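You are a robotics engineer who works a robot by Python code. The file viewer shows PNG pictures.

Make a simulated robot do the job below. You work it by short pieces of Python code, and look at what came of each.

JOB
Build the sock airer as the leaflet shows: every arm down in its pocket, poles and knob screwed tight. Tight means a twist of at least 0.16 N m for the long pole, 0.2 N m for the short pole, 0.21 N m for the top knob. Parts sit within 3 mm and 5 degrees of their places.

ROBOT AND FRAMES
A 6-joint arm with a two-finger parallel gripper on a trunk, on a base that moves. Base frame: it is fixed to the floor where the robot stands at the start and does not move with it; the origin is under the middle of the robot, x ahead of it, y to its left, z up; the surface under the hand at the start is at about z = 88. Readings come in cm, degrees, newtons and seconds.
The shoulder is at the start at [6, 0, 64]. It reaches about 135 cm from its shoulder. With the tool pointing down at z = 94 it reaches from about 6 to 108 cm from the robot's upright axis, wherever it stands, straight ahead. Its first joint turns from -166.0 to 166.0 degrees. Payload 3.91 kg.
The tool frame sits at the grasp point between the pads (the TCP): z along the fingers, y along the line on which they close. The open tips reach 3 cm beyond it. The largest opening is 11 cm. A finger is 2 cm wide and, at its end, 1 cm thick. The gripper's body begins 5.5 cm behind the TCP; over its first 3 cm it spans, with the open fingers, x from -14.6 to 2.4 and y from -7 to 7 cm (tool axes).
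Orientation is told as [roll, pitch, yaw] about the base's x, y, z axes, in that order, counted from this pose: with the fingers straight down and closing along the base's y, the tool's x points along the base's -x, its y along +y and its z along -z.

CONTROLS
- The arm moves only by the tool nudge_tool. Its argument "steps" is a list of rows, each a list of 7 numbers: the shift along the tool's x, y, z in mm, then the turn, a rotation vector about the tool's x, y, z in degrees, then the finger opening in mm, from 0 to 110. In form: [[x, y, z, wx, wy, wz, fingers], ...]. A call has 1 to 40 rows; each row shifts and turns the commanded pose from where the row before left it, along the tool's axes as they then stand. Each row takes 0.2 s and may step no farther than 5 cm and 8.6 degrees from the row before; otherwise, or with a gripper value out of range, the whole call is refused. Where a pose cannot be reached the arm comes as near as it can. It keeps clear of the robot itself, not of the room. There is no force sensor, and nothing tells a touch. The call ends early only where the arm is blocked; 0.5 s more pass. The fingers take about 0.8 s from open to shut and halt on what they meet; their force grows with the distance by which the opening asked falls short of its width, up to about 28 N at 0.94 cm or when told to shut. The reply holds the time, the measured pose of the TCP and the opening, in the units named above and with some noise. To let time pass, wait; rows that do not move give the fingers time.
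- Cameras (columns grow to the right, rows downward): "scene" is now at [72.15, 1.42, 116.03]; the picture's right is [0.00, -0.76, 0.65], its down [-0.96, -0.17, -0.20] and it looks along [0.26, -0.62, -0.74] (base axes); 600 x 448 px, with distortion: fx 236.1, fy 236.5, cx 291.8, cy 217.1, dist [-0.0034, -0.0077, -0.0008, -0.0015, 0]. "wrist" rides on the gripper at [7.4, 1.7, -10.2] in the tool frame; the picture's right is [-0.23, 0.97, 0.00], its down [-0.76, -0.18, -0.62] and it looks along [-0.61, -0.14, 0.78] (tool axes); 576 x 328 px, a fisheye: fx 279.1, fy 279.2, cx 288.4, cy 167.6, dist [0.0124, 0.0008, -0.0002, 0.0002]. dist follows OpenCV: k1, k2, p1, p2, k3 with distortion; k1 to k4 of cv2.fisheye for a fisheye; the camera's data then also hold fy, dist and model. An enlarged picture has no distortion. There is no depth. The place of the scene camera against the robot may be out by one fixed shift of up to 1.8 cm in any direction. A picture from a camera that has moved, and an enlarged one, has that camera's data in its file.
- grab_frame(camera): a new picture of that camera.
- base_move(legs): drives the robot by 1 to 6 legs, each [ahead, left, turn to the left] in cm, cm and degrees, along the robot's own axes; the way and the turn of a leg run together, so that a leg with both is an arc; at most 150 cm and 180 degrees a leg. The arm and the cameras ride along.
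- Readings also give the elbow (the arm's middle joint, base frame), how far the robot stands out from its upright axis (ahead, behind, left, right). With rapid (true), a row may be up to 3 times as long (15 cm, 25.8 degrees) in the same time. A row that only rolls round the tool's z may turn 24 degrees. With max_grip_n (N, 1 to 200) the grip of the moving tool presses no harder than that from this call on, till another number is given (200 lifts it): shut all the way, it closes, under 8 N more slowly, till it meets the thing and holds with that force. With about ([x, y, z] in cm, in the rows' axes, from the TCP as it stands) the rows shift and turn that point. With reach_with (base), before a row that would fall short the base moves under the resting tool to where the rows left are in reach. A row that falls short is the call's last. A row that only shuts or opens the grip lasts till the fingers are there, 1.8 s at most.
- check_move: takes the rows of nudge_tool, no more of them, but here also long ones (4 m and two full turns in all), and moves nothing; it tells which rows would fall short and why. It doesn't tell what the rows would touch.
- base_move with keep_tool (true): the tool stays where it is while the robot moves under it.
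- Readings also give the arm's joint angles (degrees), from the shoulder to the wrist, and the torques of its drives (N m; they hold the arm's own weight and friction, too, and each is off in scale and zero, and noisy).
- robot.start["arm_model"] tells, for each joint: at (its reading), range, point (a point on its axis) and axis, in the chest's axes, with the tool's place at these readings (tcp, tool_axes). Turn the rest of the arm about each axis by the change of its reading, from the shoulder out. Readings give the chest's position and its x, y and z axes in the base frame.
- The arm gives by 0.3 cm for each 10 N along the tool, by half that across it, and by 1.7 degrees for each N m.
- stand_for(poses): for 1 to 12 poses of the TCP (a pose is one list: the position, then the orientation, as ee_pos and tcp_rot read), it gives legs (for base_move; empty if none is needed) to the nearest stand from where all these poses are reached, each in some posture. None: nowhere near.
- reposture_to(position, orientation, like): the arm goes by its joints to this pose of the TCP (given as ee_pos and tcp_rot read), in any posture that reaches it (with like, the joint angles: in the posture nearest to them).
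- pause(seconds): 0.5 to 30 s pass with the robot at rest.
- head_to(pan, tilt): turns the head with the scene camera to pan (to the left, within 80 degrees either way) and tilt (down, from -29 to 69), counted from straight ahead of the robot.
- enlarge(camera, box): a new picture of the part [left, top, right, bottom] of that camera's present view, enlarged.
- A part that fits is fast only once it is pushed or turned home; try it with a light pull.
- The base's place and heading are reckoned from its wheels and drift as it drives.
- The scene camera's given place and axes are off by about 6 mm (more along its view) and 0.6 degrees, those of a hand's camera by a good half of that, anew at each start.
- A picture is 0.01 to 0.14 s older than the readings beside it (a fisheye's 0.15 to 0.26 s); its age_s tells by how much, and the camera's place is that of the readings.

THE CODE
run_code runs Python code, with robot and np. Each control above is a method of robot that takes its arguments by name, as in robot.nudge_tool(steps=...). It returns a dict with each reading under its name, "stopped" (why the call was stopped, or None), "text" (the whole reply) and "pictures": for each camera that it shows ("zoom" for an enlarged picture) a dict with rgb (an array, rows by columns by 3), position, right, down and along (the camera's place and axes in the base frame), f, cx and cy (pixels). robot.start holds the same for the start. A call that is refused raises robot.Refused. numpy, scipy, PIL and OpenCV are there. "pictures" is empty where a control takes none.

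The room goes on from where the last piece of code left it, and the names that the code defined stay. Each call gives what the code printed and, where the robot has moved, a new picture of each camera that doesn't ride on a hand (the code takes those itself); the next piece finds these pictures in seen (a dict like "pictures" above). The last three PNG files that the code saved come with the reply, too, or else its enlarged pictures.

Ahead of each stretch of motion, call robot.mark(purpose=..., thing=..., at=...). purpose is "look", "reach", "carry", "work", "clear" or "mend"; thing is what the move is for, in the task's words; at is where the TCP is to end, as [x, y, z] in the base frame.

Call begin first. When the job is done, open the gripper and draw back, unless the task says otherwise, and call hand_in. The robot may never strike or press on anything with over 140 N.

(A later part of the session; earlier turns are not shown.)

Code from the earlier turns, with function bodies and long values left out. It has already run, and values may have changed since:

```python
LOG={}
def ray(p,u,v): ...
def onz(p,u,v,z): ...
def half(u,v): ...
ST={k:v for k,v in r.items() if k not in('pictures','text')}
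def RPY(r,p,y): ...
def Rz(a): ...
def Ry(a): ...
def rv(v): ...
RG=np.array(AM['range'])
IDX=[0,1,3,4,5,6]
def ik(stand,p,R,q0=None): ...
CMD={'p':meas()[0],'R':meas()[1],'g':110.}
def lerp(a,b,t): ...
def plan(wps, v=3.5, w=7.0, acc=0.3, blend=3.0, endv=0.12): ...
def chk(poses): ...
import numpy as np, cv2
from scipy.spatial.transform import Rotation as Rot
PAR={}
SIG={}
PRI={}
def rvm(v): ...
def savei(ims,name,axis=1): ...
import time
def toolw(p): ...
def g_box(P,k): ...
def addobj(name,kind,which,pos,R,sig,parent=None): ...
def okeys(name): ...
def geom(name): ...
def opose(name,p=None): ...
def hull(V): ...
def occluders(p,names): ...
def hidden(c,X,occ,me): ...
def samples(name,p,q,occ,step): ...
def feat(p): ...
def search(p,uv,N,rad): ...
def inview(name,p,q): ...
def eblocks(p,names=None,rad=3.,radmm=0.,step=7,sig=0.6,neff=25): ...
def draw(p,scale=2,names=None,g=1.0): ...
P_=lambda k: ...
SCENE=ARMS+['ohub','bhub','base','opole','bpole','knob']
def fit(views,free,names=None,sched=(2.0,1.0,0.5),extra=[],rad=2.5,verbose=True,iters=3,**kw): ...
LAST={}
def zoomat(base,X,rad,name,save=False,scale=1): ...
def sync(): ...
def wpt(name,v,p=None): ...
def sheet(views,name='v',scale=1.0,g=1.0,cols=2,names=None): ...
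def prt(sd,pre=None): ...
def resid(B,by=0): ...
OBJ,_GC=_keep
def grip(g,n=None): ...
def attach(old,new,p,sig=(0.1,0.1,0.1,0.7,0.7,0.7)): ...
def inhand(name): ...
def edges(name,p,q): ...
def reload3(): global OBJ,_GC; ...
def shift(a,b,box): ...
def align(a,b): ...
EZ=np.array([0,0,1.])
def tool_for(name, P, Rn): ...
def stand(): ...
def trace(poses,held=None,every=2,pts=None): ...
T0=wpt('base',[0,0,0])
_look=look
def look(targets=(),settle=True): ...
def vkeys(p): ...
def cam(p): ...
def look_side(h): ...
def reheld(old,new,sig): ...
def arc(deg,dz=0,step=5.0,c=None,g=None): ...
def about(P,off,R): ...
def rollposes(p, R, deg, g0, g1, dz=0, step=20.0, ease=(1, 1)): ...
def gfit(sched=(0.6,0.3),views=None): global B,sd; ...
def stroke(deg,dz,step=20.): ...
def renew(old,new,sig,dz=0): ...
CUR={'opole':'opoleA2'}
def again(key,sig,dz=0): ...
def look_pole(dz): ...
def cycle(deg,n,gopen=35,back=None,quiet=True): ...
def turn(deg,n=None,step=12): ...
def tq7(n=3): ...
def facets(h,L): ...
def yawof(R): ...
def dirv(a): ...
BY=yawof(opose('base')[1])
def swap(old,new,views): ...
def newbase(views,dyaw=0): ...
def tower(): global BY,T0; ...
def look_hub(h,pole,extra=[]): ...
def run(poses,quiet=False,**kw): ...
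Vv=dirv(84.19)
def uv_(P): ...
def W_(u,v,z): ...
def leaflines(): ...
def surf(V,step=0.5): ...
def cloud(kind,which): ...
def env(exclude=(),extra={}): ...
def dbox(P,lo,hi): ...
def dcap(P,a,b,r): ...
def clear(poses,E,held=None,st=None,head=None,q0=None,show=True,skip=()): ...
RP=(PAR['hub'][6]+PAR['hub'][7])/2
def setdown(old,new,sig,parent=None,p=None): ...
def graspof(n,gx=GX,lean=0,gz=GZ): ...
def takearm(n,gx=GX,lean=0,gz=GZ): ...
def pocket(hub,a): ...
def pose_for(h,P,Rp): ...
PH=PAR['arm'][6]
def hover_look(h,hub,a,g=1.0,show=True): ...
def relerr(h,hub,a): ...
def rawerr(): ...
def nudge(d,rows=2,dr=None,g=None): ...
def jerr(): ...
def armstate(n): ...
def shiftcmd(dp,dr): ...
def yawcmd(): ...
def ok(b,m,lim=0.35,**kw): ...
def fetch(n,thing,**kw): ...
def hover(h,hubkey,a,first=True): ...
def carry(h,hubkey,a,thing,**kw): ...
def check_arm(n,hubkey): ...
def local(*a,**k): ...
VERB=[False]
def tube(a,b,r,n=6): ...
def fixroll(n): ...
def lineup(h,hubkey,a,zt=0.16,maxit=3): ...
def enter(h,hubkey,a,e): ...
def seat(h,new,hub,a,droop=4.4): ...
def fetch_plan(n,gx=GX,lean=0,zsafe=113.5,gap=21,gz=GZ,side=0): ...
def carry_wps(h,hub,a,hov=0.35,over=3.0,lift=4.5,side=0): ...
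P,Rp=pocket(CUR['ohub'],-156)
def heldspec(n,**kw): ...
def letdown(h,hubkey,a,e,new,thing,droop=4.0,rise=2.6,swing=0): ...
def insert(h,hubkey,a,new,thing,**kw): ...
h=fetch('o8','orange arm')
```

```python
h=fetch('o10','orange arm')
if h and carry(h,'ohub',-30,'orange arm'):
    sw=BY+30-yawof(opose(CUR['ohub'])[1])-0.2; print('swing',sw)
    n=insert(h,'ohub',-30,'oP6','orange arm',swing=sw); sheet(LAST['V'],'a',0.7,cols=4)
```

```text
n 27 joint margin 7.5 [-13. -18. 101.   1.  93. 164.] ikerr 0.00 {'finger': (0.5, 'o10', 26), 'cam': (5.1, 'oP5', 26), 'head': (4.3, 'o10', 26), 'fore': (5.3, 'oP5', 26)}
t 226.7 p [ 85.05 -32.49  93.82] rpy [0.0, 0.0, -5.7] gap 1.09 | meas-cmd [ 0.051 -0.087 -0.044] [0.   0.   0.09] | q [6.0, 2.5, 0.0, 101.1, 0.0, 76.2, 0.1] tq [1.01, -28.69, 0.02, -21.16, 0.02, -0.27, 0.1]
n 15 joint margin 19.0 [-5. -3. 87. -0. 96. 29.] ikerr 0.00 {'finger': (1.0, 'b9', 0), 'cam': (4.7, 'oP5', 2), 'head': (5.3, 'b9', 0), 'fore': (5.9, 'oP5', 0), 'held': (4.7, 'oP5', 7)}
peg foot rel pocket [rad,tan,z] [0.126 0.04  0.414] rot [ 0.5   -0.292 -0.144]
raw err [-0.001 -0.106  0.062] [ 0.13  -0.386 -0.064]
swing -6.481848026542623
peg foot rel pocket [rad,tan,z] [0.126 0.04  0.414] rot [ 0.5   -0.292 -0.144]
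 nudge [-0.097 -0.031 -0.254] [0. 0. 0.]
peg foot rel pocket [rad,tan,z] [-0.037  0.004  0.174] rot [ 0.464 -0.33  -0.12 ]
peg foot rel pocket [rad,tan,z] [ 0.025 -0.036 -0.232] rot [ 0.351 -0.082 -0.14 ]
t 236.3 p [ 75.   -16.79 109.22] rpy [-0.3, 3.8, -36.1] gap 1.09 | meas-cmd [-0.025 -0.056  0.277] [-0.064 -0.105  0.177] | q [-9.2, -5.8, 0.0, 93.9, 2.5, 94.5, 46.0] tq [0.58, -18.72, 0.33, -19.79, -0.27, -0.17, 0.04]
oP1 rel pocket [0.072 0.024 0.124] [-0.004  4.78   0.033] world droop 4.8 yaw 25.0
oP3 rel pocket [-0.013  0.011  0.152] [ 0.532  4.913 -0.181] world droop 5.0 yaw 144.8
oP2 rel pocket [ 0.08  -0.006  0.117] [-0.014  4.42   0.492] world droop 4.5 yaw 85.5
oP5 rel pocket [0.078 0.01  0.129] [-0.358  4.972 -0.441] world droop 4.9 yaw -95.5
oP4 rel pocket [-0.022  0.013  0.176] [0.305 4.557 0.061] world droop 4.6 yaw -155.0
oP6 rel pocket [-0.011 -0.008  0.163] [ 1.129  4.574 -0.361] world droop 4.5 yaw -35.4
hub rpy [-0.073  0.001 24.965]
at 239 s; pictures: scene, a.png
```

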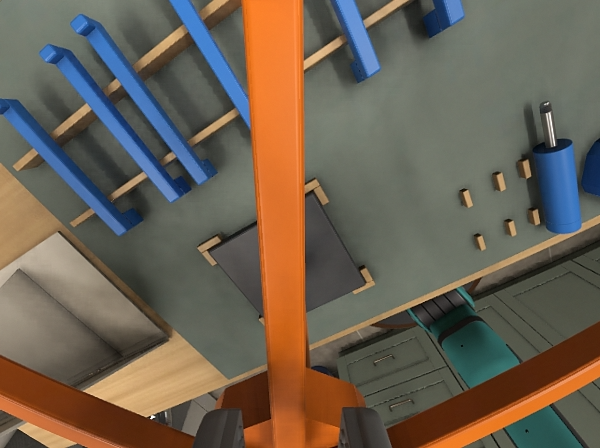

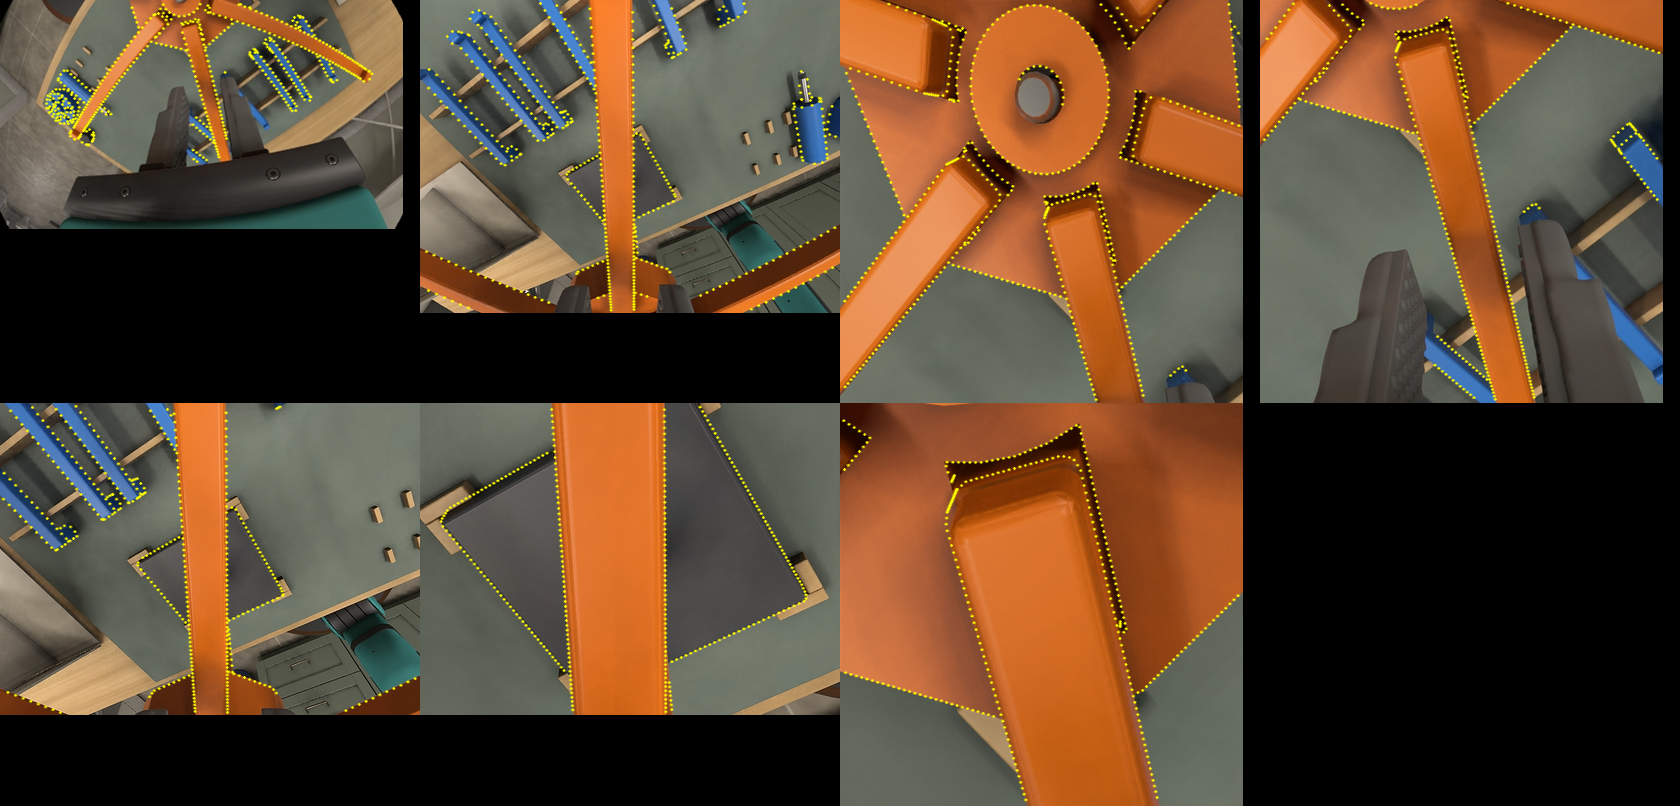

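```python
print('table corner',uv_(onz(cam(LOG['z6_hub']),*half(908,798),88.9)),'far',uv_(onz(cam(LOG['S18']),600,185,88.9)),uv_(onz(cam(LOG['S18']),443,448,88.9)))
zob=opose(CUR['ohub'])[0][2]+PAR['hub'][2]+PAR['hub'][4]; zbh=zob+PAR['Lb'][0]; print(zob,zbh)
def tower_extra(angles=(),hy=0):
    X={'BPOLE':cloud('pole','b')+[T0[0],T0[1],zob],'BHUB':cloud('hub','')@Rz(hy).T+[T0[0],T0[1],zbh]}
    for a in angles: X['BA%d'%a]=(cloud('arm','b')@Ry(4.6).T+[RP,0,0])@Rz(a).T+[T0[0],T0[1],zbh+2.3]
    return X
E=env(exclude=('bpole','bhub'),extra=tower_extra()); E.pop('table')
for k in list(E):
    if len(E[k])>250: E[k]=E[k][::len(E[k])//250+1] if k!='leaflet' else E[k][:45*6]
BLUE=['b1','b3','b4','b6','b9','b11']
def stand_uv(u,v,face):
    P=W_(u,v,0); d=np.array(face)-P; return (P[0],P[1],np.degrees(np.arctan2(d[1],d[0])))
def pick_eval(n,st,gx,lean,E):
    pg,Rg=graspof(n,gx,lean); ps=[(pg+[0,0,dz],Rg,21) for dz in(0,3,6,9,12)]
    b,m,q=clear(ps,{k:v for k,v in E.items() if k!=n},st=st,q0='auto',show=False)
    b={k:v for k,v in b.items() if k!='finger'}; k=min(b,key=lambda k:b[k][0]); return b[k][0],k,b[k][1],round(m)
t=time.time()
for su,sv in [(-48,-20),(-48,-44),(-45,-58),(-38,-68),(-27,-75),(-12,-77),(10,-77)]:
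    st=stand_uv(su,sv,W_(10,0,0)); print('stand',su,sv)
    for n in BLUE:
        res=[(pick_eval(n,st,gx,lean,E),gx,lean) for gx,lean in [(4.4,0),(7,0),(10.5,0),(7,15),(10.5,15),(7,25),(10.5,25)]]
        print('  ',n,' | '.join('%g/%g: %.1f %s-%s'%(gx,l,r[0],r[1],r[2][:5]) for r,gx,l in res))
print(time.time()-t)
```

```text
table corner [-14.313 -43.131  88.9  ] far [ 33.067 -42.75   88.9  ] [ 14.446 -45.792  88.9  ]
107.94719308350743 117.49408036483993
stand -48 -20
   b1 4.4/0: -4.7 fore-BHUB | 7/0: -4.8 fore-BHUB | 10.5/0: -4.9 fore-BHUB | 7/15: -4.9 fore-BHUB | 10.5/15: -4.8 fore-BHUB | 7/25: -4.9 fore-BHUB | 10.5/25: -4.9 fore-BHUB
   b3 4.4/0: -4.6 fore-BHUB | 7/0: -4.8 fore-BHUB | 10.5/0: -4.8 fore-BHUB | 7/15: -4.7 fore-BHUB | 10.5/15: -4.2 fore-BHUB | 7/25: -4.2 fore-BHUB | 10.5/25: -3.7 fore-BHUB
   b4 4.4/0: -4.5 fore-BHUB | 7/0: -3.9 fore-BHUB | 10.5/0: -3.4 fore-BHUB | 7/15: -2.9 fore-BHUB | 10.5/15: -2.4 fore-BHUB | 7/25: -2.4 fore-BHUB | 10.5/25: -1.9 fore-BHUB
   b6 4.4/0: -2.2 body-oP6 | 7/0: -0.8 cam-oP6 | 10.5/0: 0.5 cam-oP6 | 7/15: 0.5 cam-oP6 | 10.5/15: 1.5 fore-BHUB | 7/25: 1.5 cam-oP6 | 10.5/25: 1.8 fore-BHUB
   b9 4.4/0: -0.7 palm-oP6 | 7/0: 0.5 body-oP6 | 10.5/0: 0.6 cam-oP6 | 7/15: 0.6 cam-oP6 | 10.5/15: 1.0 cam-oP6 | 7/25: 0.7 cam-oP6 | 10.5/25: 3.2 cam-oP6
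   b11 4.4/0: 5.3 head-b9 | 7/0: 5.8 body-oP6 | 10.5/0: 6.3 palm-b9 | 7/15: 5.0 head-b9 | 10.5/15: 5.8 palm-b9 | 7/25: 4.5 head-b9 | 10.5/25: 5.6 palm-b9
stand -48 -44
   b1 4.4/0: -4.9 fore-BHUB | 7/0: -4.8 fore-BHUB | 10.5/0: -3.2 fore-BHUB | 7/15: -2.3 fore-BHUB | 10.5/15: -0.9 fore-BHUB | 7/25: -0.9 fore-BHUB | 10.5/25: 0.4 fore-BHUB
   b3 4.4/0: -2.2 fore-BHUB | 7/0: -1.8 cam-oP1 | 10.5/0: -0.8 cam-oP1 | 7/15: -0.8 cam-oP1 | 10.5/15: 0.6 cam-oP1 | 7/25: -0.0 cam-oP1 | 10.5/25: 2.3 fore-oP6
   b4 4.4/0: -1.1 cam-oP1 | 7/0: -0.1 cam-oP1 | 10.5/0: 1.6 cam-oP1 | 7/15: 1.5 cam-oP1 | 10.5/15: 3.3 cam-oP1 | 7/25: 2.3 fore-oP6 | 10.5/25: 1.9 fore-oP6
   b6 4.4/0: -2.2 body-oP6 | 7/0: -0.8 cam-oP6 | 10.5/0: 0.5 cam-oP6 | 7/15: 0.5 cam-oP6 | 10.5/15: 2.1 cam-oP6 | 7/25: 1.5 cam-oP6 | 10.5/25: 3.0 fore-oP6
   b9 4.4/0: -0.7 palm-oP6 | 7/0: 0.5 body-oP6 | 10.5/0: 0.6 cam-oP6 | 7/15: 0.6 cam-oP6 | 10.5/15: 1.0 cam-oP6 | 7/25: 0.7 cam-oP6 | 10.5/25: 3.2 cam-oP6
   b11 4.4/0: 5.3 head-b9 | 7/0: 5.8 body-oP6 | 10.5/0: 6.3 palm-b9 | 7/15: 5.0 head-b9 | 10.5/15: 5.8 palm-b9 | 7/25: 4.5 head-b9 | 10.5/25: 5.6 palm-b9
stand -45 -58
   b1 4.4/0: -3.3 fore-BHUB | 7/0: -1.9 fore-BHUB | 10.5/0: -0.7 cam-oP1 | 7/15: -0.7 cam-oP1 | 10.5/15: 0.4 fore-oP6 | 7/25: -0.3 fore-oP6 | 10.5/25: -2.2 fore-oP6
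   b3 4.4/0: -2.1 cam-oP1 | 7/0: -1.8 cam-oP1 | 10.5/0: -0.8 cam-oP1 | 7/15: -0.8 cam-oP1 | 10.5/15: 0.6 cam-oP1 | 7/25: -0.0 cam-oP1 | 10.5/25: -0.0 fore-oP6
   b4 4.4/0: -1.1 cam-oP1 | 7/0: -0.1 cam-oP1 | 10.5/0: 1.6 cam-oP1 | 7/15: 1.5 cam-oP1 | 10.5/15: 2.1 fore-oP6 | 7/25: 1.1 fore-oP6 | 10.5/25: 0.9 fore-oP6
   b6 4.4/0: -2.2 body-oP6 | 7/0: -0.8 cam-oP6 | 10.5/0: 0.5 cam-oP6 | 7/15: 0.5 cam-oP6 | 10.5/15: 2.1 cam-oP6 | 7/25: 1.5 cam-oP6 | 10.5/25: 3.5 cam-oP6
   b9 4.4/0: -0.7 palm-oP6 | 7/0: 0.5 body-oP6 | 10.5/0: 0.6 cam-oP6 | 7/15: 0.6 cam-oP6 | 10.5/15: 1.0 cam-oP6 | 7/25: 0.7 cam-oP6 | 10.5/25: 3.2 cam-oP6
   b11 4.4/0: 5.3 head-b9 | 7/0: 5.8 body-oP6 | 10.5/0: 6.3 palm-b9 | 7/15: 5.0 head-b9 | 10.5/15: 5.8 palm-b9 | 7/25: 4.5 head-b9 | 10.5/25: 5.6 palm-b9
stand -38 -68
   b1 4.4/0: -2.0 body-oP1 | 7/0: -0.7 cam-oP1 | 10.5/0: -0.7 cam-oP1 | 7/15: -0.7 cam-oP1 | 10.5/15: -0.7 fore-oP6 | 7/25: -1.3 fore-oP6 | 10.5/25: -3.9 fore-oP6
   b3 4.4/0: -2.1 cam-oP1 | 7/0: -1.8 cam-oP1 | 10.5/0: -0.8 cam-oP1 | 7/15: -0.8 cam-oP1 | 10.5/15: 0.6 cam-oP1 | 7/25: -0.0 cam-oP1 | 10.5/25: 0.0 fore-oP6
   b4 4.4/0: -1.1 cam-oP1 | 7/0: -0.1 cam-oP1 | 10.5/0: 1.6 cam-oP1 | 7/15: 1.5 cam-oP1 | 10.5/15: 2.1 fore-oP6 | 7/25: 1.2 fore-oP6 | 10.5/25: 1.7 fore-oP6
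   b6 4.4/0: -2.2 body-oP6 | 7/0: -0.8 cam-oP6 | 10.5/0: 0.5 cam-oP6 | 7/15: 0.5 cam-oP6 | 10.5/15: 2.1 cam-oP6 | 7/25: 1.5 cam-oP6 | 10.5/25: 3.5 cam-oP6
   b9 4.4/0: -0.7 palm-oP6 | 7/0: 0.5 body-oP6 | 10.5/0: 0.6 cam-oP6 | 7/15: 0.6 cam-oP6 | 10.5/15: 1.0 cam-oP6 | 7/25: 0.7 cam-oP6 | 10.5/25: 3.2 cam-oP6
   b11 4.4/0: 5.3 head-b9 | 7/0: 5.8 body-oP6 | 10.5/0: 6.3 palm-b9 | 7/15: 5.0 head-b9 | 10.5/15: 5.8 palm-b9 | 7/25: 4.5 head-b9 | 10.5/25: 5.6 palm-b9
stand -27 -75
   b1 4.4/0: -2.0 body-oP1 | 7/0: -0.7 cam-oP1 | 10.5/0: -0.7 cam-oP1 | 7/15: -0.7 cam-oP1 | 10.5/15: -4.6 upper-knob | 7/25: -4.6 upper-knob | 10.5/25: -5.6 upper-knob
   b3 4.4/0: -2.1 cam-oP1 | 7/0: -1.8 cam-oP1 | 10.5/0: -0.8 cam-oP1 | 7/15: -0.8 cam-oP1 | 10.5/15: 0.6 cam-oP1 | 7/25: -0.0 cam-oP1 | 10.5/25: 1.5 upper-knob
   b4 4.4/0: -1.1 cam-oP1 | 7/0: -0.1 cam-oP1 | 10.5/0: 1.6 cam-oP1 | 7/15: 1.5 cam-oP1 | 10.5/15: 3.3 cam-oP1 | 7/25: 2.6 cam-oP1 | 10.5/25: 3.9 fore-oP6
   b6 4.4/0: -2.2 body-oP6 | 7/0: -0.8 cam-oP6 | 10.5/0: 0.5 cam-oP6 | 7/15: 0.5 cam-oP6 | 10.5/15: 2.1 cam-oP6 | 7/25: 1.5 cam-oP6 | 10.5/25: 3.5 cam-oP6
   b9 4.4/0: -0.7 palm-oP6 | 7/0: 0.5 body-oP6 | 10.5/0: 0.6 cam-oP6 | 7/15: 0.6 cam-oP6 | 10.5/15: 1.0 cam-oP6 | 7/25: 0.7 cam-oP6 | 10.5/25: 3.2 cam-oP6
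   b11 4.4/0: 5.3 head-b9 | 7/0: 5.8 body-oP6 | 10.5/0: 6.3 palm-b9 | 7/15: 5.0 head-b9 | 10.5/15: 5.8 palm-b9 | 7/25: 4.5 head-b9 | 10.5/25: 5.6 palm-b9
stand -12 -77
   b1 4.4/0: -2.0 body-oP1 | 7/0: -0.7 cam-oP1 | 10.5/0: -0.7 cam-oP1 | 7/15: -0.7 cam-oP1 | 10.5/15: 0.5 cam-oP1 | 7/25: -0.1 cam-oP1 | 10.5/25: -0.1 upper-knob
   b3 4.4/0: -2.1 cam-oP1 | 7/0: -1.8 cam-oP1 | 10.5/0: -0.8 cam-oP1 | 7/15: -0.8 cam-oP1 | 10.5/15: 0.6 cam-oP1 | 7/25: -0.0 cam-oP1 | 10.5/25: 2.9 cam-oP1
   b4 4.4/0: -1.1 cam-oP1 | 7/0: -0.1 cam-oP1 | 10.5/0: 1.6 cam-oP1 | 7/15: 1.5 cam-oP1 | 10.5/15: 3.3 cam-oP1 | 7/25: 2.6 cam-oP1 | 10.5/25: 4.4 cam-oP1
   b6 4.4/0: -2.2 body-oP6 | 7/0: -0.8 cam-oP6 | 10.5/0: 0.5 cam-oP6 | 7/15: 0.5 cam-oP6 | 10.5/15: 2.1 cam-oP6 | 7/25: 1.5 cam-oP6 | 10.5/25: 3.5 cam-oP6
   b9 4.4/0: -0.7 palm-oP6 | 7/0: 0.5 body-oP6 | 10.5/0: 0.6 cam-oP6 | 7/15: 0.6 cam-oP6 | 10.5/15: 1.0 cam-oP6 | 7/25: 0.7 cam-oP6 | 10.5/25: 3.2 cam-oP6
   b11 4.4/0: 5.3 head-b9 | 7/0: 5.8 body-oP6 | 10.5/0: 6.3 palm-b9 | 7/15: 5.0 head-b9 | 10.5/15: 5.8 palm-b9 | 7/25: 4.5 head-b9 | 10.5/25: 5.6 palm-b9
stand 10 -77
   b1 4.4/0: -2.0 body-oP1 | 7/0: -0.7 cam-oP1 | 10.5/0: -0.7 cam-oP1 | 7/15: -0.7 cam-oP1 | 10.5/15: 0.5 cam-oP1 | 7/25: -0.1 cam-oP1 | 10.5/25: 2.9 cam-oP1
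   b3 4.4/0: -2.1 cam-oP1 | 7/0: -1.8 cam-oP1 | 10.5/0: -0.8 cam-oP1 | 7/15: -0.8 cam-oP1 | 10.5/15: 0.6 cam-oP1 | 7/25: -0.0 cam-oP1 | 10.5/25: 2.9 cam-oP1
   b4 4.4/0: -1.1 cam-oP1 | 7/0: -0.1 cam-oP1 | 10.5/0: 1.6 cam-oP1 | 7/15: 1.5 cam-oP1 | 10.5/15: 3.3 cam-oP1 | 7/25: 2.6 cam-oP1 | 10.5/25: 4.4 cam-oP1
   b6 4.4/0: -2.2 body-oP6 | 7/0: -0.8 cam-oP6 | 10.5/0: 0.5 cam-oP6 | 7/15: 0.5 cam-oP6 | 10.5/15: 2.1 cam-oP6 | 7/25: 1.5 cam-oP6 | 10.5/25: 3.5 cam-oP6
   b9 4.4/0: -0.7 palm-oP6 | 7/0: 0.5 body-oP6 | 10.5/0: 0.6 cam-oP6 | 7/15: 0.6 cam-oP6 | 10.5/15: 1.0 cam-oP6 | 7/25: 0.7 cam-oP6 | 10.5/25: 3.2 cam-oP6
   b11 4.4/0: 5.3 head-b9 | 7/0: 5.8 body-oP6 | 10.5/0: 6.3 palm-b9 | 7/15: 5.0 head-b9 | 10.5/15: 5.8 palm-b9 | 7/25: 4.5 head-b9 | 10.5/25: 5.6 palm-b9
60.067715644836426
at 239 s; pictures: none, as the robot has not moved
```

```python
tb,Rb_=opose('bpole'); ab=Rb_[:,2]
c6=cam(LOG['s6'])
for uv in [(695,503),(695,552),(684,632),(684,676)]:
    X=onz(c6,*half(*uv),89.85); print('chock along',(X-tb)@ab,'side',(X-tb)@Vv)
for view,uv in [('zw6_f1',(423,323)),('zw6_f1',(337,322)),('zw6_f1',(245,172)),('zw6_f0',(42,399)),('zw6_f0',(130,355)),('zw6_f0',(205,175))]:
    p=LOG[view]; q=cam(p); tp,tR,_=toolw(p); d=tR.T@ray(q,*uv)[0]; o=tR.T@(q['position']-tp); X=o+d*(0.9-o[0])/d[0]; print('finger pt: out %.2f z %.2f'%(abs(X[1])-3.5,X[2]))
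for z in [118.2,125]:
    for sgn in(1,-1):
        ps=[(np.array([*CMD['p'][:2],z]),CMD['R'],30),(np.array([T0[0],T0[1],z]),RPY(0,0,17),30)]+[(np.array([T0[0],T0[1],z]),RPY(0,0,17-sgn*j),30) for j in range(80,171,5)]
        print(z,sgn,ik(stand(),*ps[1][:2])[0].round(0),end=' '); chk(ps)
```

```text
chock along 9.212394707958294 side 2.227550732368305
chock along 7.146468683159307 side 2.0452037750618803
chock along 3.4037735232961617 side 2.1610980683841996
chock along 1.118493593025355 side 1.9730150268648163
finger pt: out 1.56 z 0.18
finger pt: out 1.07 z 0.39
finger pt: out 1.08 z 2.74
finger pt: out 1.59 z 0.19
finger pt: out 1.03 z 0.52
finger pt: out 1.06 z 2.90
118.2 1 [-16.  -9.   0.  88.   0. 102.  -0.] would fall short: row 21 (row 21: the arm would meet the robot's body; short by 0.0 cm and 4.0 degrees; no clear posture reaches the last pose from here; it does with the base 0.0 cm ahead and 10.0 to the left; it does with the tool turned by [14.0, -5.0, 0.0] degrees about the base axes; with reach_with the robot looks for a place from which the rows are in reach)
118.2 -1 [-16.  -9.   0.  88.   0. 102.  -0.] would fall short: row 21 (row 21: the arm would meet the robot's body; short by 0.0 cm and 4.0 degrees; no clear posture reaches the last pose from here; it does with the base -7.1 cm ahead and -7.1 to the left; it does with the tool turned by [12.0, -9.0, 0.0] degrees about the base axes; with reach_with the robot looks for a place from which the rows are in reach)
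125 1 [-16.  -7.   0.  78.   0. 109.  -0.] would fall short: row 18, 19, 20, 21 (row 18: the arm would meet the robot's body; short by 0.0 cm and 6.0 degrees; no clear posture reaches the last pose from here; it does with the base 0.0 cm ahead and 20.0 to the left; it does with the tool turned by [14.0, -5.0, 0.0] degrees about the base axes; with reach_with the robot looks for a place from which the rows are in reach)
125 -1 [-16.  -7.   0.  78.   0. 109.  -0.] would fall short: row 18, 19, 20, 21 (row 18: the arm would meet the robot's body; short by 0.0 cm and 6.0 degrees; no clear posture reaches the last pose from here; it does with the base 14.1 cm ahead and -14.1 to the left; it does with the tool turned by [12.0, -9.0, 0.0] degrees about the base axes; with reach_with the robot looks for a place from which the rows are in reach)
at 239 s; pictures: scene
```

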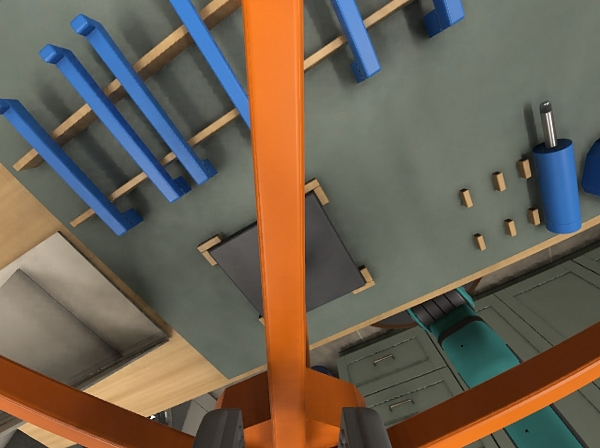

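```python
import inspect
print({k:PAR[k] for k in PAR if not k.startswith(('st','hd','o','P'))})
for n in SCENE: 
    t,R=opose(n); print(n,OBJ[n]['kind'],OBJ[n]['which'],OBJ[n]['parent'],t.round(2),uv_(t).round(2),'z',R[:,2].round(3),'x',R[:,0].round(3), SIG.get('o'+n))
print(ST)
```

```text
{'cs': array([-0.878, -0.001,  0.479, -0.534,  0.245,  0.4  ]), 'cw': array([-0.314, -0.301,  0.28 ,  0.523,  0.614,  0.07 ]), 'shb': array([-0.018, -1.072,  0.431]), 'sht': array([-0.263,  0.999, -0.223]), 'fs': array([-0.001]), 'fw': array([0.]), 'S0': array([ 0.331, -0.226,  0.01 ,  0.004, -0.014, -0.081]), 'S1': array([0., 0., 0., 0., 0., 0.]), 'fing': array([0.945, 0.099, 3.018, 0.929, 0.471]), 'hc': array([-0.109, -0.015,  0.043,  0.036, -0.01 ,  0.   ]), 'zmat': array([89.124]), 'pole': array([1.348, 0.399, 3.333, 4.181]), 'Lo': array([13.051]), 'Lb': array([9.547]), 'hub': array([4.209, 0.643, 2.201, 1.352, 1.205, 0.462, 3.624, 1.908, 0.636]), 'base': array([6.521, 1.377, 0.28 , 1.341, 1.07 , 0.781, 0.299]), 'arm': array([0.587, 1.154, 0.146, 0.8  , 0.795, 0.602, 1.606, 0.73 , 0.804]), 'LAo': array([16.808]), 'LAb': array([13.3]), 'knob': array([1.085, 1.076, 1.598, 2.78 , 0.164])}
oP1 arm o ohub_7 [ 71.59 -11.21 106.87] [  2.37   1.53 106.87] z [0.075 0.036 0.997] x [ 0.903  0.421 -0.083] [0.04 0.04 0.06 0.4  0.4  1.2 ]
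b1 arm b mat [83.55 -3.08 91.17] [13.45 10.83 91.17] z [-0.  0.  1.] x [ 0.995 -0.1    0.   ] [1.   1.   0.3  0.02 0.02 2.  ]
oP3 arm o ohub_7 [ 66.76 -10.85 106.89] [ -2.46   1.39 106.89] z [-0.065  0.058  0.996] x [-0.814  0.574 -0.087] [0.04 0.04 0.06 0.3  0.3  0.8 ]
b3 arm b mat [82.9  -9.49 91.16] [13.45  4.38 91.16] z [-0.  0.  1.] x [ 0.995 -0.101  0.   ] [1.   1.   0.3  0.02 0.02 2.  ]
b4 arm b mat [ 82.58 -12.7   91.15] [13.46  1.16 91.15] z [-0.  0.  1.] x [ 0.995 -0.101  0.   ] [1.   1.   0.3  0.02 0.02 2.  ]
oP2 arm o ohub_7 [ 69.28  -9.59 106.86] [ -0.09   2.91 106.86] z [0.006 0.078 0.997] x [ 0.079  0.994 -0.078] [0.04 0.04 0.06 0.3  0.3  0.8 ]
b6 arm b mat [ 81.93 -19.13  91.14] [13.46 -5.3  91.14] z [-0.  0.  1.] x [ 0.995 -0.101  0.   ] [1.   1.   0.3  0.02 0.02 2.  ]
oP5 arm o ohub_7 [ 68.78 -15.26 106.87] [ -0.01  -2.78 106.87] z [-0.002 -0.086  0.996] x [-0.095 -0.992 -0.086] [0.04 0.04 0.06 0.4  0.4  1.2 ]
oP4 arm o ohub_7 [ 66.54 -13.59 106.92] [ -2.41  -1.35 106.92] z [-0.075 -0.028  0.997] x [-0.903 -0.422 -0.079] [0.04 0.04 0.06 0.4  0.4  1.2 ]
b9 arm b mat [ 80.95 -28.75  91.17] [ 13.47 -14.97  91.17] z [ 0. -0.  1.] x [ 0.995 -0.101 -0.   ] [1.   1.   0.3  0.02 0.02 2.  ]
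oP6 arm o ohub_7 [ 71.28 -14.01 106.91] [  2.34  -1.29 106.91] z [ 0.053 -0.061  0.997] x [ 0.813 -0.577 -0.079] [0.04 0.04 0.06 0.4  0.4  1.2 ]
b11 arm b mat [ 80.3  -35.16  91.16] [ 13.47 -21.42  91.16] z [-0. -0.  1.] x [ 0.995 -0.102 -0.   ] [1.   1.   0.3  0.02 0.02 2.  ]
ohub_7 hub  None [ 69.03 -12.43 104.54] [ -0.05   0.06 104.54] z [-0.001  0.001  1.   ] x [ 0.907  0.422 -0.   ] [0.08 0.08 0.06 1.5  1.5  2.  ]
bhub hub  mat [ 58.17 -47.15  89.12] [ -7.33 -35.59  89.12] z [0. 0. 1.] x [ 0.926 -0.378  0.   ] [1. 1. 0. 0. 0. 5.]
base_5 base  mat [ 69.07 -12.49  89.12] [ 0.    0.   89.12] z [0. 0. 1.] x [ 0.994 -0.106  0.   ] [0.2 0.2 0.  0.  0.  2. ]
opoleF pole o base_5 [ 69.07 -12.48  91.55] [-0.    0.01 91.55] z [ 0.001 -0.     1.   ] x [ 0.994 -0.106 -0.001] [0.005 0.005 0.02  0.1   0.1   0.   ]
bpole pole b mat [ 55.73 -39.03  90.46] [-10.59 -27.75  90.46] z [ 0.995 -0.101  0.   ] x [ 0. -0. -1.] [1.   1.   0.02 0.   0.03 3.  ]
knob knob  mat [ 67.03 -50.42  89.12] [  1.8  -37.94  89.12] z [0. 0. 1.] x [0.964 0.267 0.   ] [ 1.  1.  0.  0.  0. 30.]
{'stopped': None, 't': 238.6, 'ee_pos': [74.89, -16.85, 111.59], 'tcp_rot': [-0.3, 4.0, -36.3], 'finger_gap': 2.62, 'joint angles': [-9.1, -5.4, 0.0, 91.0, 2.5, 97.3, 46.1], 'joint torques': [0.65, -19.67, -0.11, -20.67, -0.01, -0.25, 0.15], 'elbow': [22.49, -26.55, 123.32], 'robot x, y, heading': [17.3, -26.31, 0.6], 'stands out': [69.6, 30.5, 30.5, 30.5], 'chest position': [23.64, -26.3, 63.94], 'chest axes': [[1.0, 0.0073, -0.0025], [-0.0073, 1.0, -0.0003], [0.0025, 0.0003, 1.0]], 'head pan, tilt': [0.0, 18.0]}
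at 239 s; pictures: none, as the robot has not moved
```

```python
V=_look([(wpt('bpole',[0,0,5]),8)])
print([(v['name'],v['cam']) for v in V])
savei([np.array(cv2.resize(V[0]['rgb'],None,fx=2,fy=2))],'w')
savei([np.array(cv2.resize(V[1]['rgb'],None,fx=2,fy=2))],'s')
if len(V)>2: sheet(V[2:],'z')
```

```text
[('W60', 'wrist'), ('S60', 'scene'), ('W60_0', 'wrist'), ('S60_0', 'scene')]
at 239 s; pictures: w.png, s.png, z.png
```

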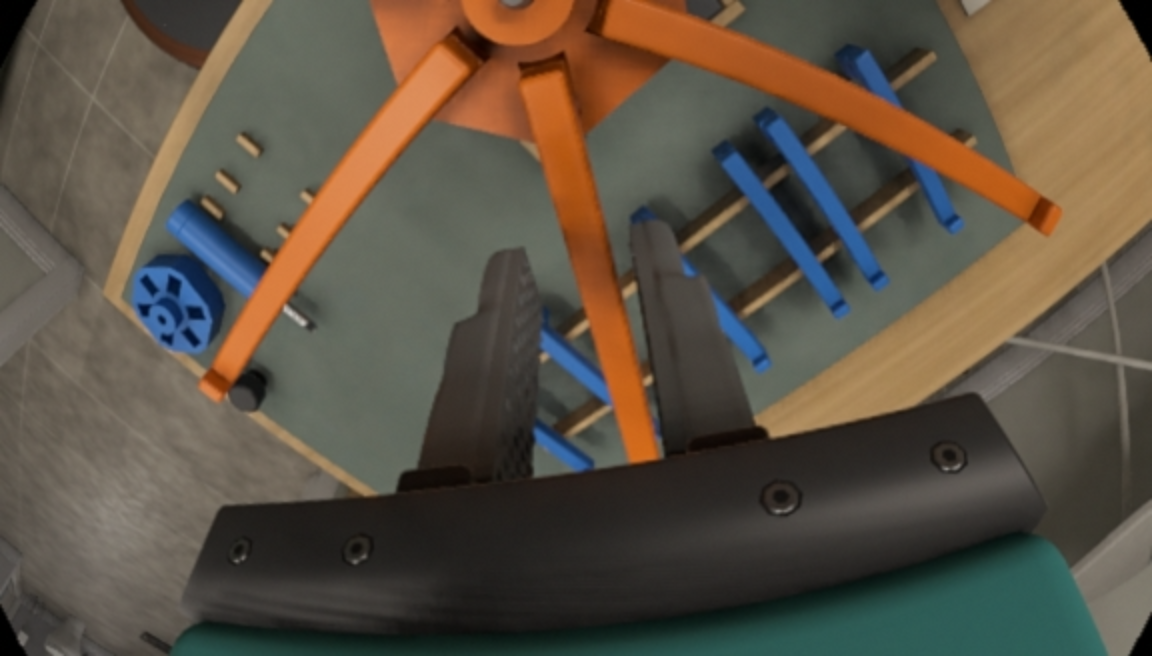

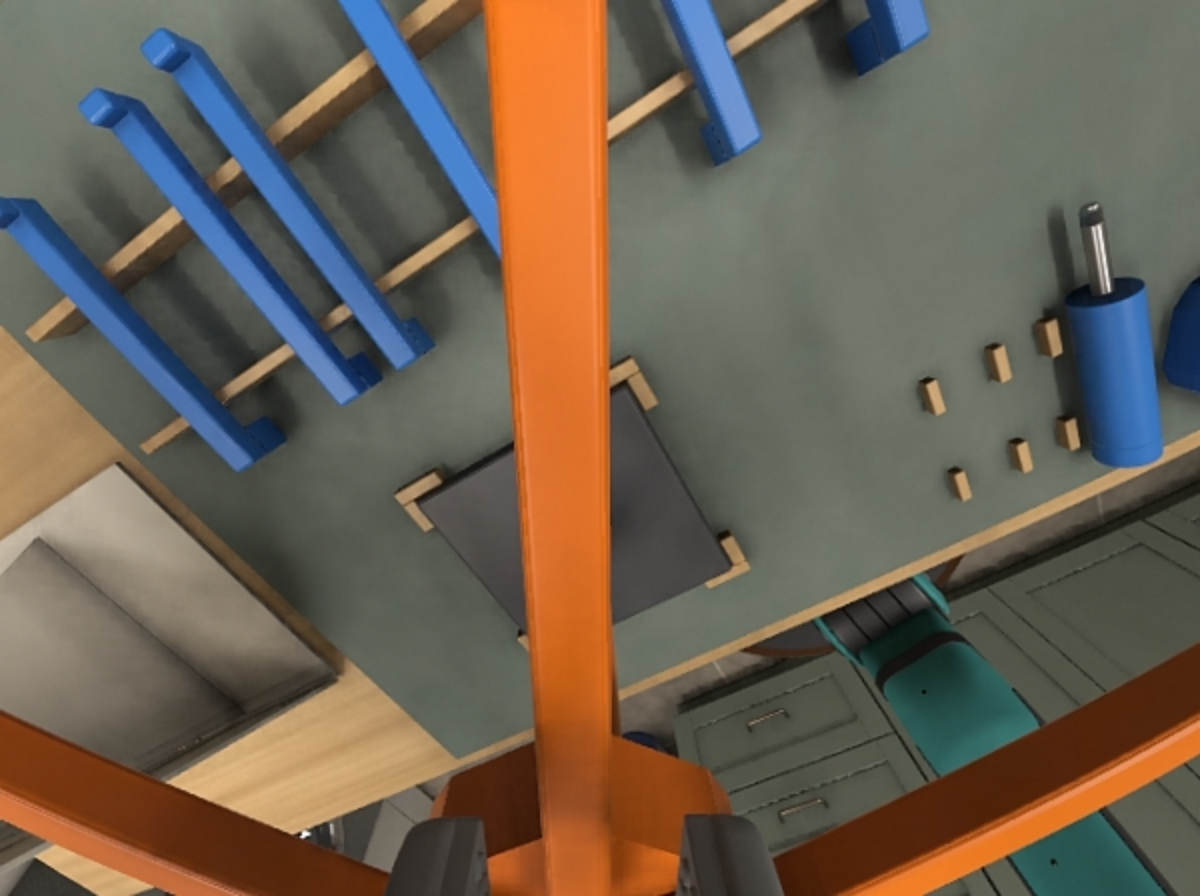

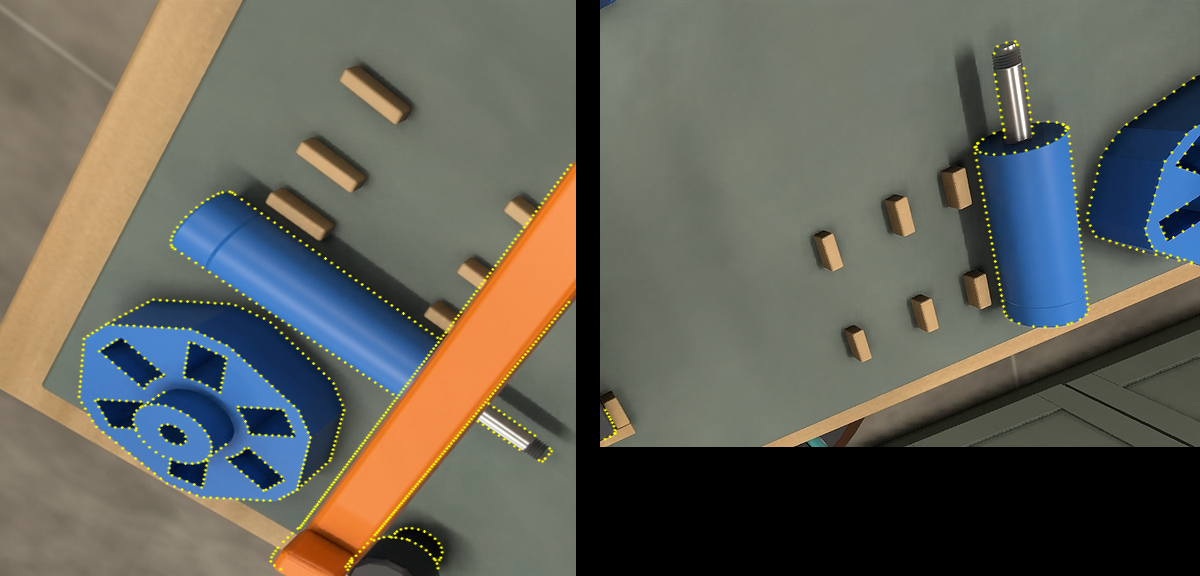

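```python
VERB[0]=True
local(['obpole','obhub'])
VERB[0]=False
for n in OBJ:
    if OBJ[n]['kind']=='pole' and OBJ[n]['parent']=='tool': print(n,[x.round(2) for x in opose(n)])
t,R=opose('bpole'); ax=R[:,2]; yb=np.degrees(np.arctan2(ax[1],ax[0])); print(t,yb)
# chocks from the two views
w0,s0=LAST['V'][2],LAST['V'][3]
for nm,pp,pts in [('s',s0,[(367,270),(381,268),(389,300),(374,303),(345,168),(362,164),(372,203),(355,207)]),('w',w0,[(266,196),(277,187),(333,222),(324,236)])]:
    for u,v in pts:
        X=onz(cam(pp),u,v,89.82); print(nm,((X-t)@ax).round(2),((X-t)@np.cross(EZ,ax)).round(2))
```

```text
local: n 1658 med 0.45 | tool [ 75.014 -16.843 111.597] [ -0.406   3.776 -36.315] | -cmd [-0.012 -0.108  0.054] [-0.163 -0.062 -0.031] | corr [ 0.037  0.    -0.024 -0.14  -0.059 -0.049] sd [0.004 0.004 0.004 0.013 0.025 0.013] hd [ 0.045 18.099]
   obpole [ 55.707 -39.009   1.342   0.     -0.002  -0.203] sd [0.015 0.019 0.017 0.    0.03  0.073]
   obhub [ 58.147 -47.121   0.      0.      0.      0.028] sd [0.01  0.012 0.    0.    0.    0.171]
opoleH [array([11.33, -0.  ,  2.09]), array([[-0.  ,  0.  , -1.  ],
       [-0.01,  1.  ,  0.  ],
       [ 1.  ,  0.01, -0.  ]])]
opoleH2 [array([11.3 ,  0.01,  1.99]), array([[ 0.  , -0.  , -1.  ],
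       [-0.01,  1.  , -0.  ],
       [ 1.  ,  0.01,  0.  ]])]
opoleH3 [array([11.3 ,  0.03,  1.97]), array([[ 0.01, -0.  , -1.  ],
       [-0.01,  1.  , -0.  ],
       [ 1.  ,  0.01,  0.01]])]
opoleH4 [array([11.28,  0.03,  1.96]), array([[ 0.01, -0.  , -1.  ],
       [-0.01,  1.  , -0.  ],
       [ 1.  ,  0.01,  0.01]])]
[ 55.707 -39.009  90.466] -5.766400611937612
s 3.68 2.48
s 3.43 1.86
s 1.38 1.79
s 1.6 2.48
s 9.44 2.5
s 9.23 1.79
s 7.09 1.7
s 7.31 2.42
w 1.01 1.99
w 1.15 2.61
w 3.07 2.8
w 3.08 2.04
at 239 s; pictures: none, as the robot has not moved
```

```python
LEAN=24
tb,Rb_=opose('bpole'); ax=Rb_[:,2]
Rg=RPY(0,LEAN,yb); G=tb+ax*5.7; pg=G-Rg[:,2]*2.25
print(pg, 'lowest', min((pg+Rg@[s,0,3])[2] for s in(-1,1)))
ch=[]
for a0,a1 in((1.1,3.5),(7.05,9.35)):
    for s in(-1,1):
        for a in np.arange(a0,a1+.01,0.2):
            for b in(1.8,2.1,2.5):
                for z in(89.3,89.6,89.85): P=tb+ax*a+np.cross(EZ,ax)*s*b; ch.append([P[0],P[1],z])
CH={'chocks':np.array(ch)}
p0=CMD['p']
wps=[(p0+[0,0,2.6],None,26),(W_(1.0,-24,114.8),RPY(0,10,-16),32),(W_(-2.0,-29.2,108),RPY(0,19,yb),37),(pg+[0,0,7]-Vv*0.2,Rg,37),(pg+[0,0,3],Rg,37),(pg,Rg,37,1.5)]
ps=plan(wps,w=8,blend=3.5)
E=env(extra=CH)
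b,m,q=clear(ps,E); trace(ps)
hs=('pole','b',Rg.T@(tb-pg),Rg.T@Rb_)
# upright poses
for az in (45,30,15,0,-15,-30,-45):
    Rn=Rz(az)@RPY(0,LEAN-90,0); A=align(Rn@hs[3][:,2],EZ)@Rn; p=np.array([T0[0],T0[1],108.3])-A@hs[2]
    q,e,m,pts=ik(stand(),p,A,[-10,-40,0,100,0,30,0]); print(az,p.round(1),q[IDX].round(0),round(m),pts[5].round(0),end=' '); clear([(p,A,27)],E,q0=q)
```

```text
[ 62.289 -39.674  92.521] lowest 89.37411232375895
n 18 joint margin 7.0 [ 18.  -9.  98.  -3. 108.  -9.] ikerr 0.00 {'finger': (0.5, 'chocks', 17), 'palm': (2.9, 'oP5', 13), 'body': (2.8, 'oP5', 15), 'cam': (4.3, 'oP5', 15), 'head': (2.5, 'table', 17), 'wrist': (4.3, 'oP5', 17), 'fore': (4.6, 'oP5', 17)}
0 [ 75.  -16.7 112.4] [-9. -5. 90.  3. 98. 46.] m17 wrist [ 76. -17. 133.] elb [ 23. -26. 123.] 
2 [ 73.7 -20.3 114.3] [ -5.  -6.  89.   3. 101.  39.] m14 wrist [ 75. -21. 135.] elb [ 22. -26. 123.] 
4 [ 71.3 -26.6 114.5] [  2.  -8.  91.   3. 104.  25.] m11 wrist [ 74. -28. 135.] elb [ 20. -26. 123.] 
6 [ 68.9 -33.  114.7] [  9.  -9.  91.   1. 106.  11.] m9 wrist [ 72. -34. 135.] elb [ 19. -26. 123.] 
8 [ 66.2 -38.4 112.1] [ 16.  -9.  95.  -1. 108.  -3.] m7 wrist [ 71. -39. 132.] elb [ 19. -25. 123.] 
10 [ 63.8 -40.9 106.4] [ 18.  -9. 102.  -4. 107. -12.] m8 wrist [ 71. -42. 126.] elb [ 18. -25. 123.] 
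12 [ 62.5 -40.  100. ] [ 18.  -9. 109.  -5. 104. -11.] m11 wrist [ 71. -41. 119.] elb [ 18. -25. 123.] 
14 [ 62.3 -39.7  95.6] [ 17.  -9. 113.  -5.  99. -11.] m16 wrist [ 71. -41. 114.] elb [ 19. -25. 123.] 
16 [ 62.3 -39.7  93. ] [ 17.  -8. 116.  -5.  97. -10.] m18 wrist [ 71. -41. 112.] elb [ 19. -25. 123.] 
17 [ 62.3 -39.7  92.5] [ 17.  -8. 116.  -5.  96. -10.] m19 wrist [ 71. -41. 111.] elb [ 19. -25. 123.] 
45 [ 67.6 -13.9 114.9] [  2. -28. 118.  58.  51. -69.] 29 [ 54. -27. 123.] Traceback (most recent call last):
  File "code97", line 21, in <module>
    q,e,m,pts=ik(stand(),p,A,[-10,-40,0,100,0,30,0]); print(az,p.round(1),q[IDX].round(0),round(m),pts[5].round(0),end=' '); clear([(p,A,27)],E,q0=q)
                                                                                                                             ~~~~~^^^^^^^^^^^^^^^^^^^
  File "code64", line 33, in clear
    q=np.array(ST['joint angles'],float) if q0 is None else (None if q0=='auto' else q0); best={}; H=headR(*(head or ST['head pan, tilt'])); mm=1e9; emax=0
                                                                     ^^^^^^^^^^
ValueError: The truth value of an array with more than one element is ambiguous. Use a.any() or a.all()
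at 239 s; pictures: none, as the robot has not moved
```

```python
E2=env(exclude=('bpole',))
for az in (45,30,15,0,-15,-30,-45):
    Rn=Rz(az)@RPY(0,LEAN-90,0); A=align(Rn@hs[3][:,2],EZ)@Rn; p=np.array([T0[0],T0[1],108.3])-A@hs[2]
    q,e,m,pts=ik(stand(),p,A,[-10,-40,0,100,0,30,0]); print(az,p.round(1),q[IDX].round(0),round(m),pts[5].round(0),end=' '); clear([(p,A,27)],E2,q0=list(q))
print(RG)
import linecache
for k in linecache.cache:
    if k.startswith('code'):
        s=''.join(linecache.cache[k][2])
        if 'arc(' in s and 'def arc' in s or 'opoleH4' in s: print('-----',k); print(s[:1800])
```

```text
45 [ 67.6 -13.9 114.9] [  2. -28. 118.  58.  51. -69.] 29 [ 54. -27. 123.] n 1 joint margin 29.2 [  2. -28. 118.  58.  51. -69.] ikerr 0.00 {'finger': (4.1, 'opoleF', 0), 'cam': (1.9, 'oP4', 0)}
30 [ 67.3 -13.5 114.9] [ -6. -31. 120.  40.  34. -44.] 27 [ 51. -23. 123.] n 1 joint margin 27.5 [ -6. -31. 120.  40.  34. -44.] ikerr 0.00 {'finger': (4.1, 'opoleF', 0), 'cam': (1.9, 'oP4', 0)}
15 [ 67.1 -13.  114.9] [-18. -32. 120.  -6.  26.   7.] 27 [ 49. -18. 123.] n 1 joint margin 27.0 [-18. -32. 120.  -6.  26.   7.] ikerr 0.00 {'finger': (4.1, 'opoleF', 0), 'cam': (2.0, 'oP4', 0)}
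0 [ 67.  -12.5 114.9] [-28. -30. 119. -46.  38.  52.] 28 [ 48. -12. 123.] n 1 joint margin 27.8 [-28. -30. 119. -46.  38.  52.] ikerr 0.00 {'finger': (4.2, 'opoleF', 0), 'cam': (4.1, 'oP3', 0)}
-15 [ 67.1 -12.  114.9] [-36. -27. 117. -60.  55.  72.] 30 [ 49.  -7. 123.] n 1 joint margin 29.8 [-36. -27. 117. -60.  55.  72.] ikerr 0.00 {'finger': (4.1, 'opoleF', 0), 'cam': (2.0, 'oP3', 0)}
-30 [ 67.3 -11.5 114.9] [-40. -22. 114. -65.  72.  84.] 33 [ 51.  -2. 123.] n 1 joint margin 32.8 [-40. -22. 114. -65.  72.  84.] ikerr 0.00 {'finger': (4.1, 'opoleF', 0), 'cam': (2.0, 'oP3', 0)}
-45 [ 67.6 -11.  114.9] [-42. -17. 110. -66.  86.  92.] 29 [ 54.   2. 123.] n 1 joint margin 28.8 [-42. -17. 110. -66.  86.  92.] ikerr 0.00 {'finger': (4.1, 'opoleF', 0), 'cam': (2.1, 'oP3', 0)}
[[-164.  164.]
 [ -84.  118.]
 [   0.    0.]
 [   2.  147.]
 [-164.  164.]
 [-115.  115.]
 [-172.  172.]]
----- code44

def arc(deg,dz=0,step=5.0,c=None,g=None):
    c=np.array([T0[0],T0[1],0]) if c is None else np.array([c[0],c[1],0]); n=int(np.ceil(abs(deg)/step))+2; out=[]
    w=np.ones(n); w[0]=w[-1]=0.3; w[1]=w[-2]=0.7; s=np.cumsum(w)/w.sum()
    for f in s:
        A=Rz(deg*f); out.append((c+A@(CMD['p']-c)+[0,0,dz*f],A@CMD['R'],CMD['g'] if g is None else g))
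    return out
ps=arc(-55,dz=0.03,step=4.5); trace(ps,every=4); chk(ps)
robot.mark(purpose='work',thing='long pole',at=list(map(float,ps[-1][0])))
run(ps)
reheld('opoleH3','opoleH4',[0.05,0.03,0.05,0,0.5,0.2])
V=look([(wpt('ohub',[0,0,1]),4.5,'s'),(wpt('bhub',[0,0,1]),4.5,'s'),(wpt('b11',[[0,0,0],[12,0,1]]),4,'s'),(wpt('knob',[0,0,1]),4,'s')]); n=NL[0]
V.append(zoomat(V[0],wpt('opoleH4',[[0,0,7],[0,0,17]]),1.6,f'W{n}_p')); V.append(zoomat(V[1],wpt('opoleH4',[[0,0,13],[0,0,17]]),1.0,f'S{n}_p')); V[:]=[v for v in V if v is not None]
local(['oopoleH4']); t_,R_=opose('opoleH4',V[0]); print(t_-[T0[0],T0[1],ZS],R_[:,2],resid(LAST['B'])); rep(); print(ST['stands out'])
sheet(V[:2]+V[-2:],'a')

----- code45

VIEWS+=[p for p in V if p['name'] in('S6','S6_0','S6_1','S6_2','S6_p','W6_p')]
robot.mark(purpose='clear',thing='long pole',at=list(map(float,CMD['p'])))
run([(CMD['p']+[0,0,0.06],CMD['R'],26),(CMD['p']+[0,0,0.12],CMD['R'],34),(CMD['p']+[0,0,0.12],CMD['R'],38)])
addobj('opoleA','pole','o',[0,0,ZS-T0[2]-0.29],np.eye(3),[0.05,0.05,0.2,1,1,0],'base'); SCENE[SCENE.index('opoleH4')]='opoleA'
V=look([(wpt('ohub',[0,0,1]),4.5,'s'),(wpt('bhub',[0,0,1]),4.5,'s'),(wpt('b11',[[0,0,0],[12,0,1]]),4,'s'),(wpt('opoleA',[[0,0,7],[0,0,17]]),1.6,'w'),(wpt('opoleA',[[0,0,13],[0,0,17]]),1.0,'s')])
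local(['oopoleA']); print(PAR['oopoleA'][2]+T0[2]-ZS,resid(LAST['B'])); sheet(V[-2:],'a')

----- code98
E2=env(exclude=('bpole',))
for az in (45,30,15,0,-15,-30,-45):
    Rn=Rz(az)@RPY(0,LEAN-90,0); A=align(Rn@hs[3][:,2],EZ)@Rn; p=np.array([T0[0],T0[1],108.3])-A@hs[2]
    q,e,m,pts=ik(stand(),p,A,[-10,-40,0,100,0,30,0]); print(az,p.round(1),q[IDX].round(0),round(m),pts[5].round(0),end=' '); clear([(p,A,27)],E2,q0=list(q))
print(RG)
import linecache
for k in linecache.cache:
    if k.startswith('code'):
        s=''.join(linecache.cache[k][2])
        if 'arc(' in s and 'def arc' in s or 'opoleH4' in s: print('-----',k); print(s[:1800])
at 239 s; pictures: none, as the robot has not moved
```

```python
chk(ps)
robot.mark(purpose='reach',thing='short pole',at=list(map(float,pg)))
if run(ps):
    V=look([(wpt('bpole',[[0,0,0],[0,0,9]]),3.0),(wpt('bhub',[0,0,2]),4.6)])
    VERB[0]=True; local(); VERB[0]=False; rawerr()
    tp,tR,_=toolw(LAST['w']); t,R=opose('bpole'); print('pole in tool',tR.T@(t+R[:,2]*5.7-tp))
    sheet(V[:4],'a')
```

```text
every row is in reach
t 242.7 p [ 62.12 -39.79  92.55] rpy [0.3, 23.9, -5.9] gap 3.72 | meas-cmd [-0.169 -0.116  0.029] [ 0.263 -0.127 -0.255] | q [17.4, -9.0, 0.0, 116.4, -4.3, 96.0, -10.7] tq [2.01, -16.96, -0.07, -20.01, -0.22, 0.1, 0.1]
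local: n 1242 med 0.34 | tool [ 62.159 -39.848  92.399] [ 0.318 23.604 -5.73 ] | -cmd [-0.129 -0.174 -0.123] [ 0.25  -0.424 -0.092] | corr [ 0.039 -0.02  -0.066  0.058 -0.219  0.046] sd [0.005 0.003 0.007 0.036 0.056 0.035] hd [ 0.157 18.211]
raw err [-0.129 -0.174 -0.123] [ 0.25  -0.424 -0.091]
pole in tool [-0.037  0.175  2.094]
at 243 s; pictures: scene, a.png
```

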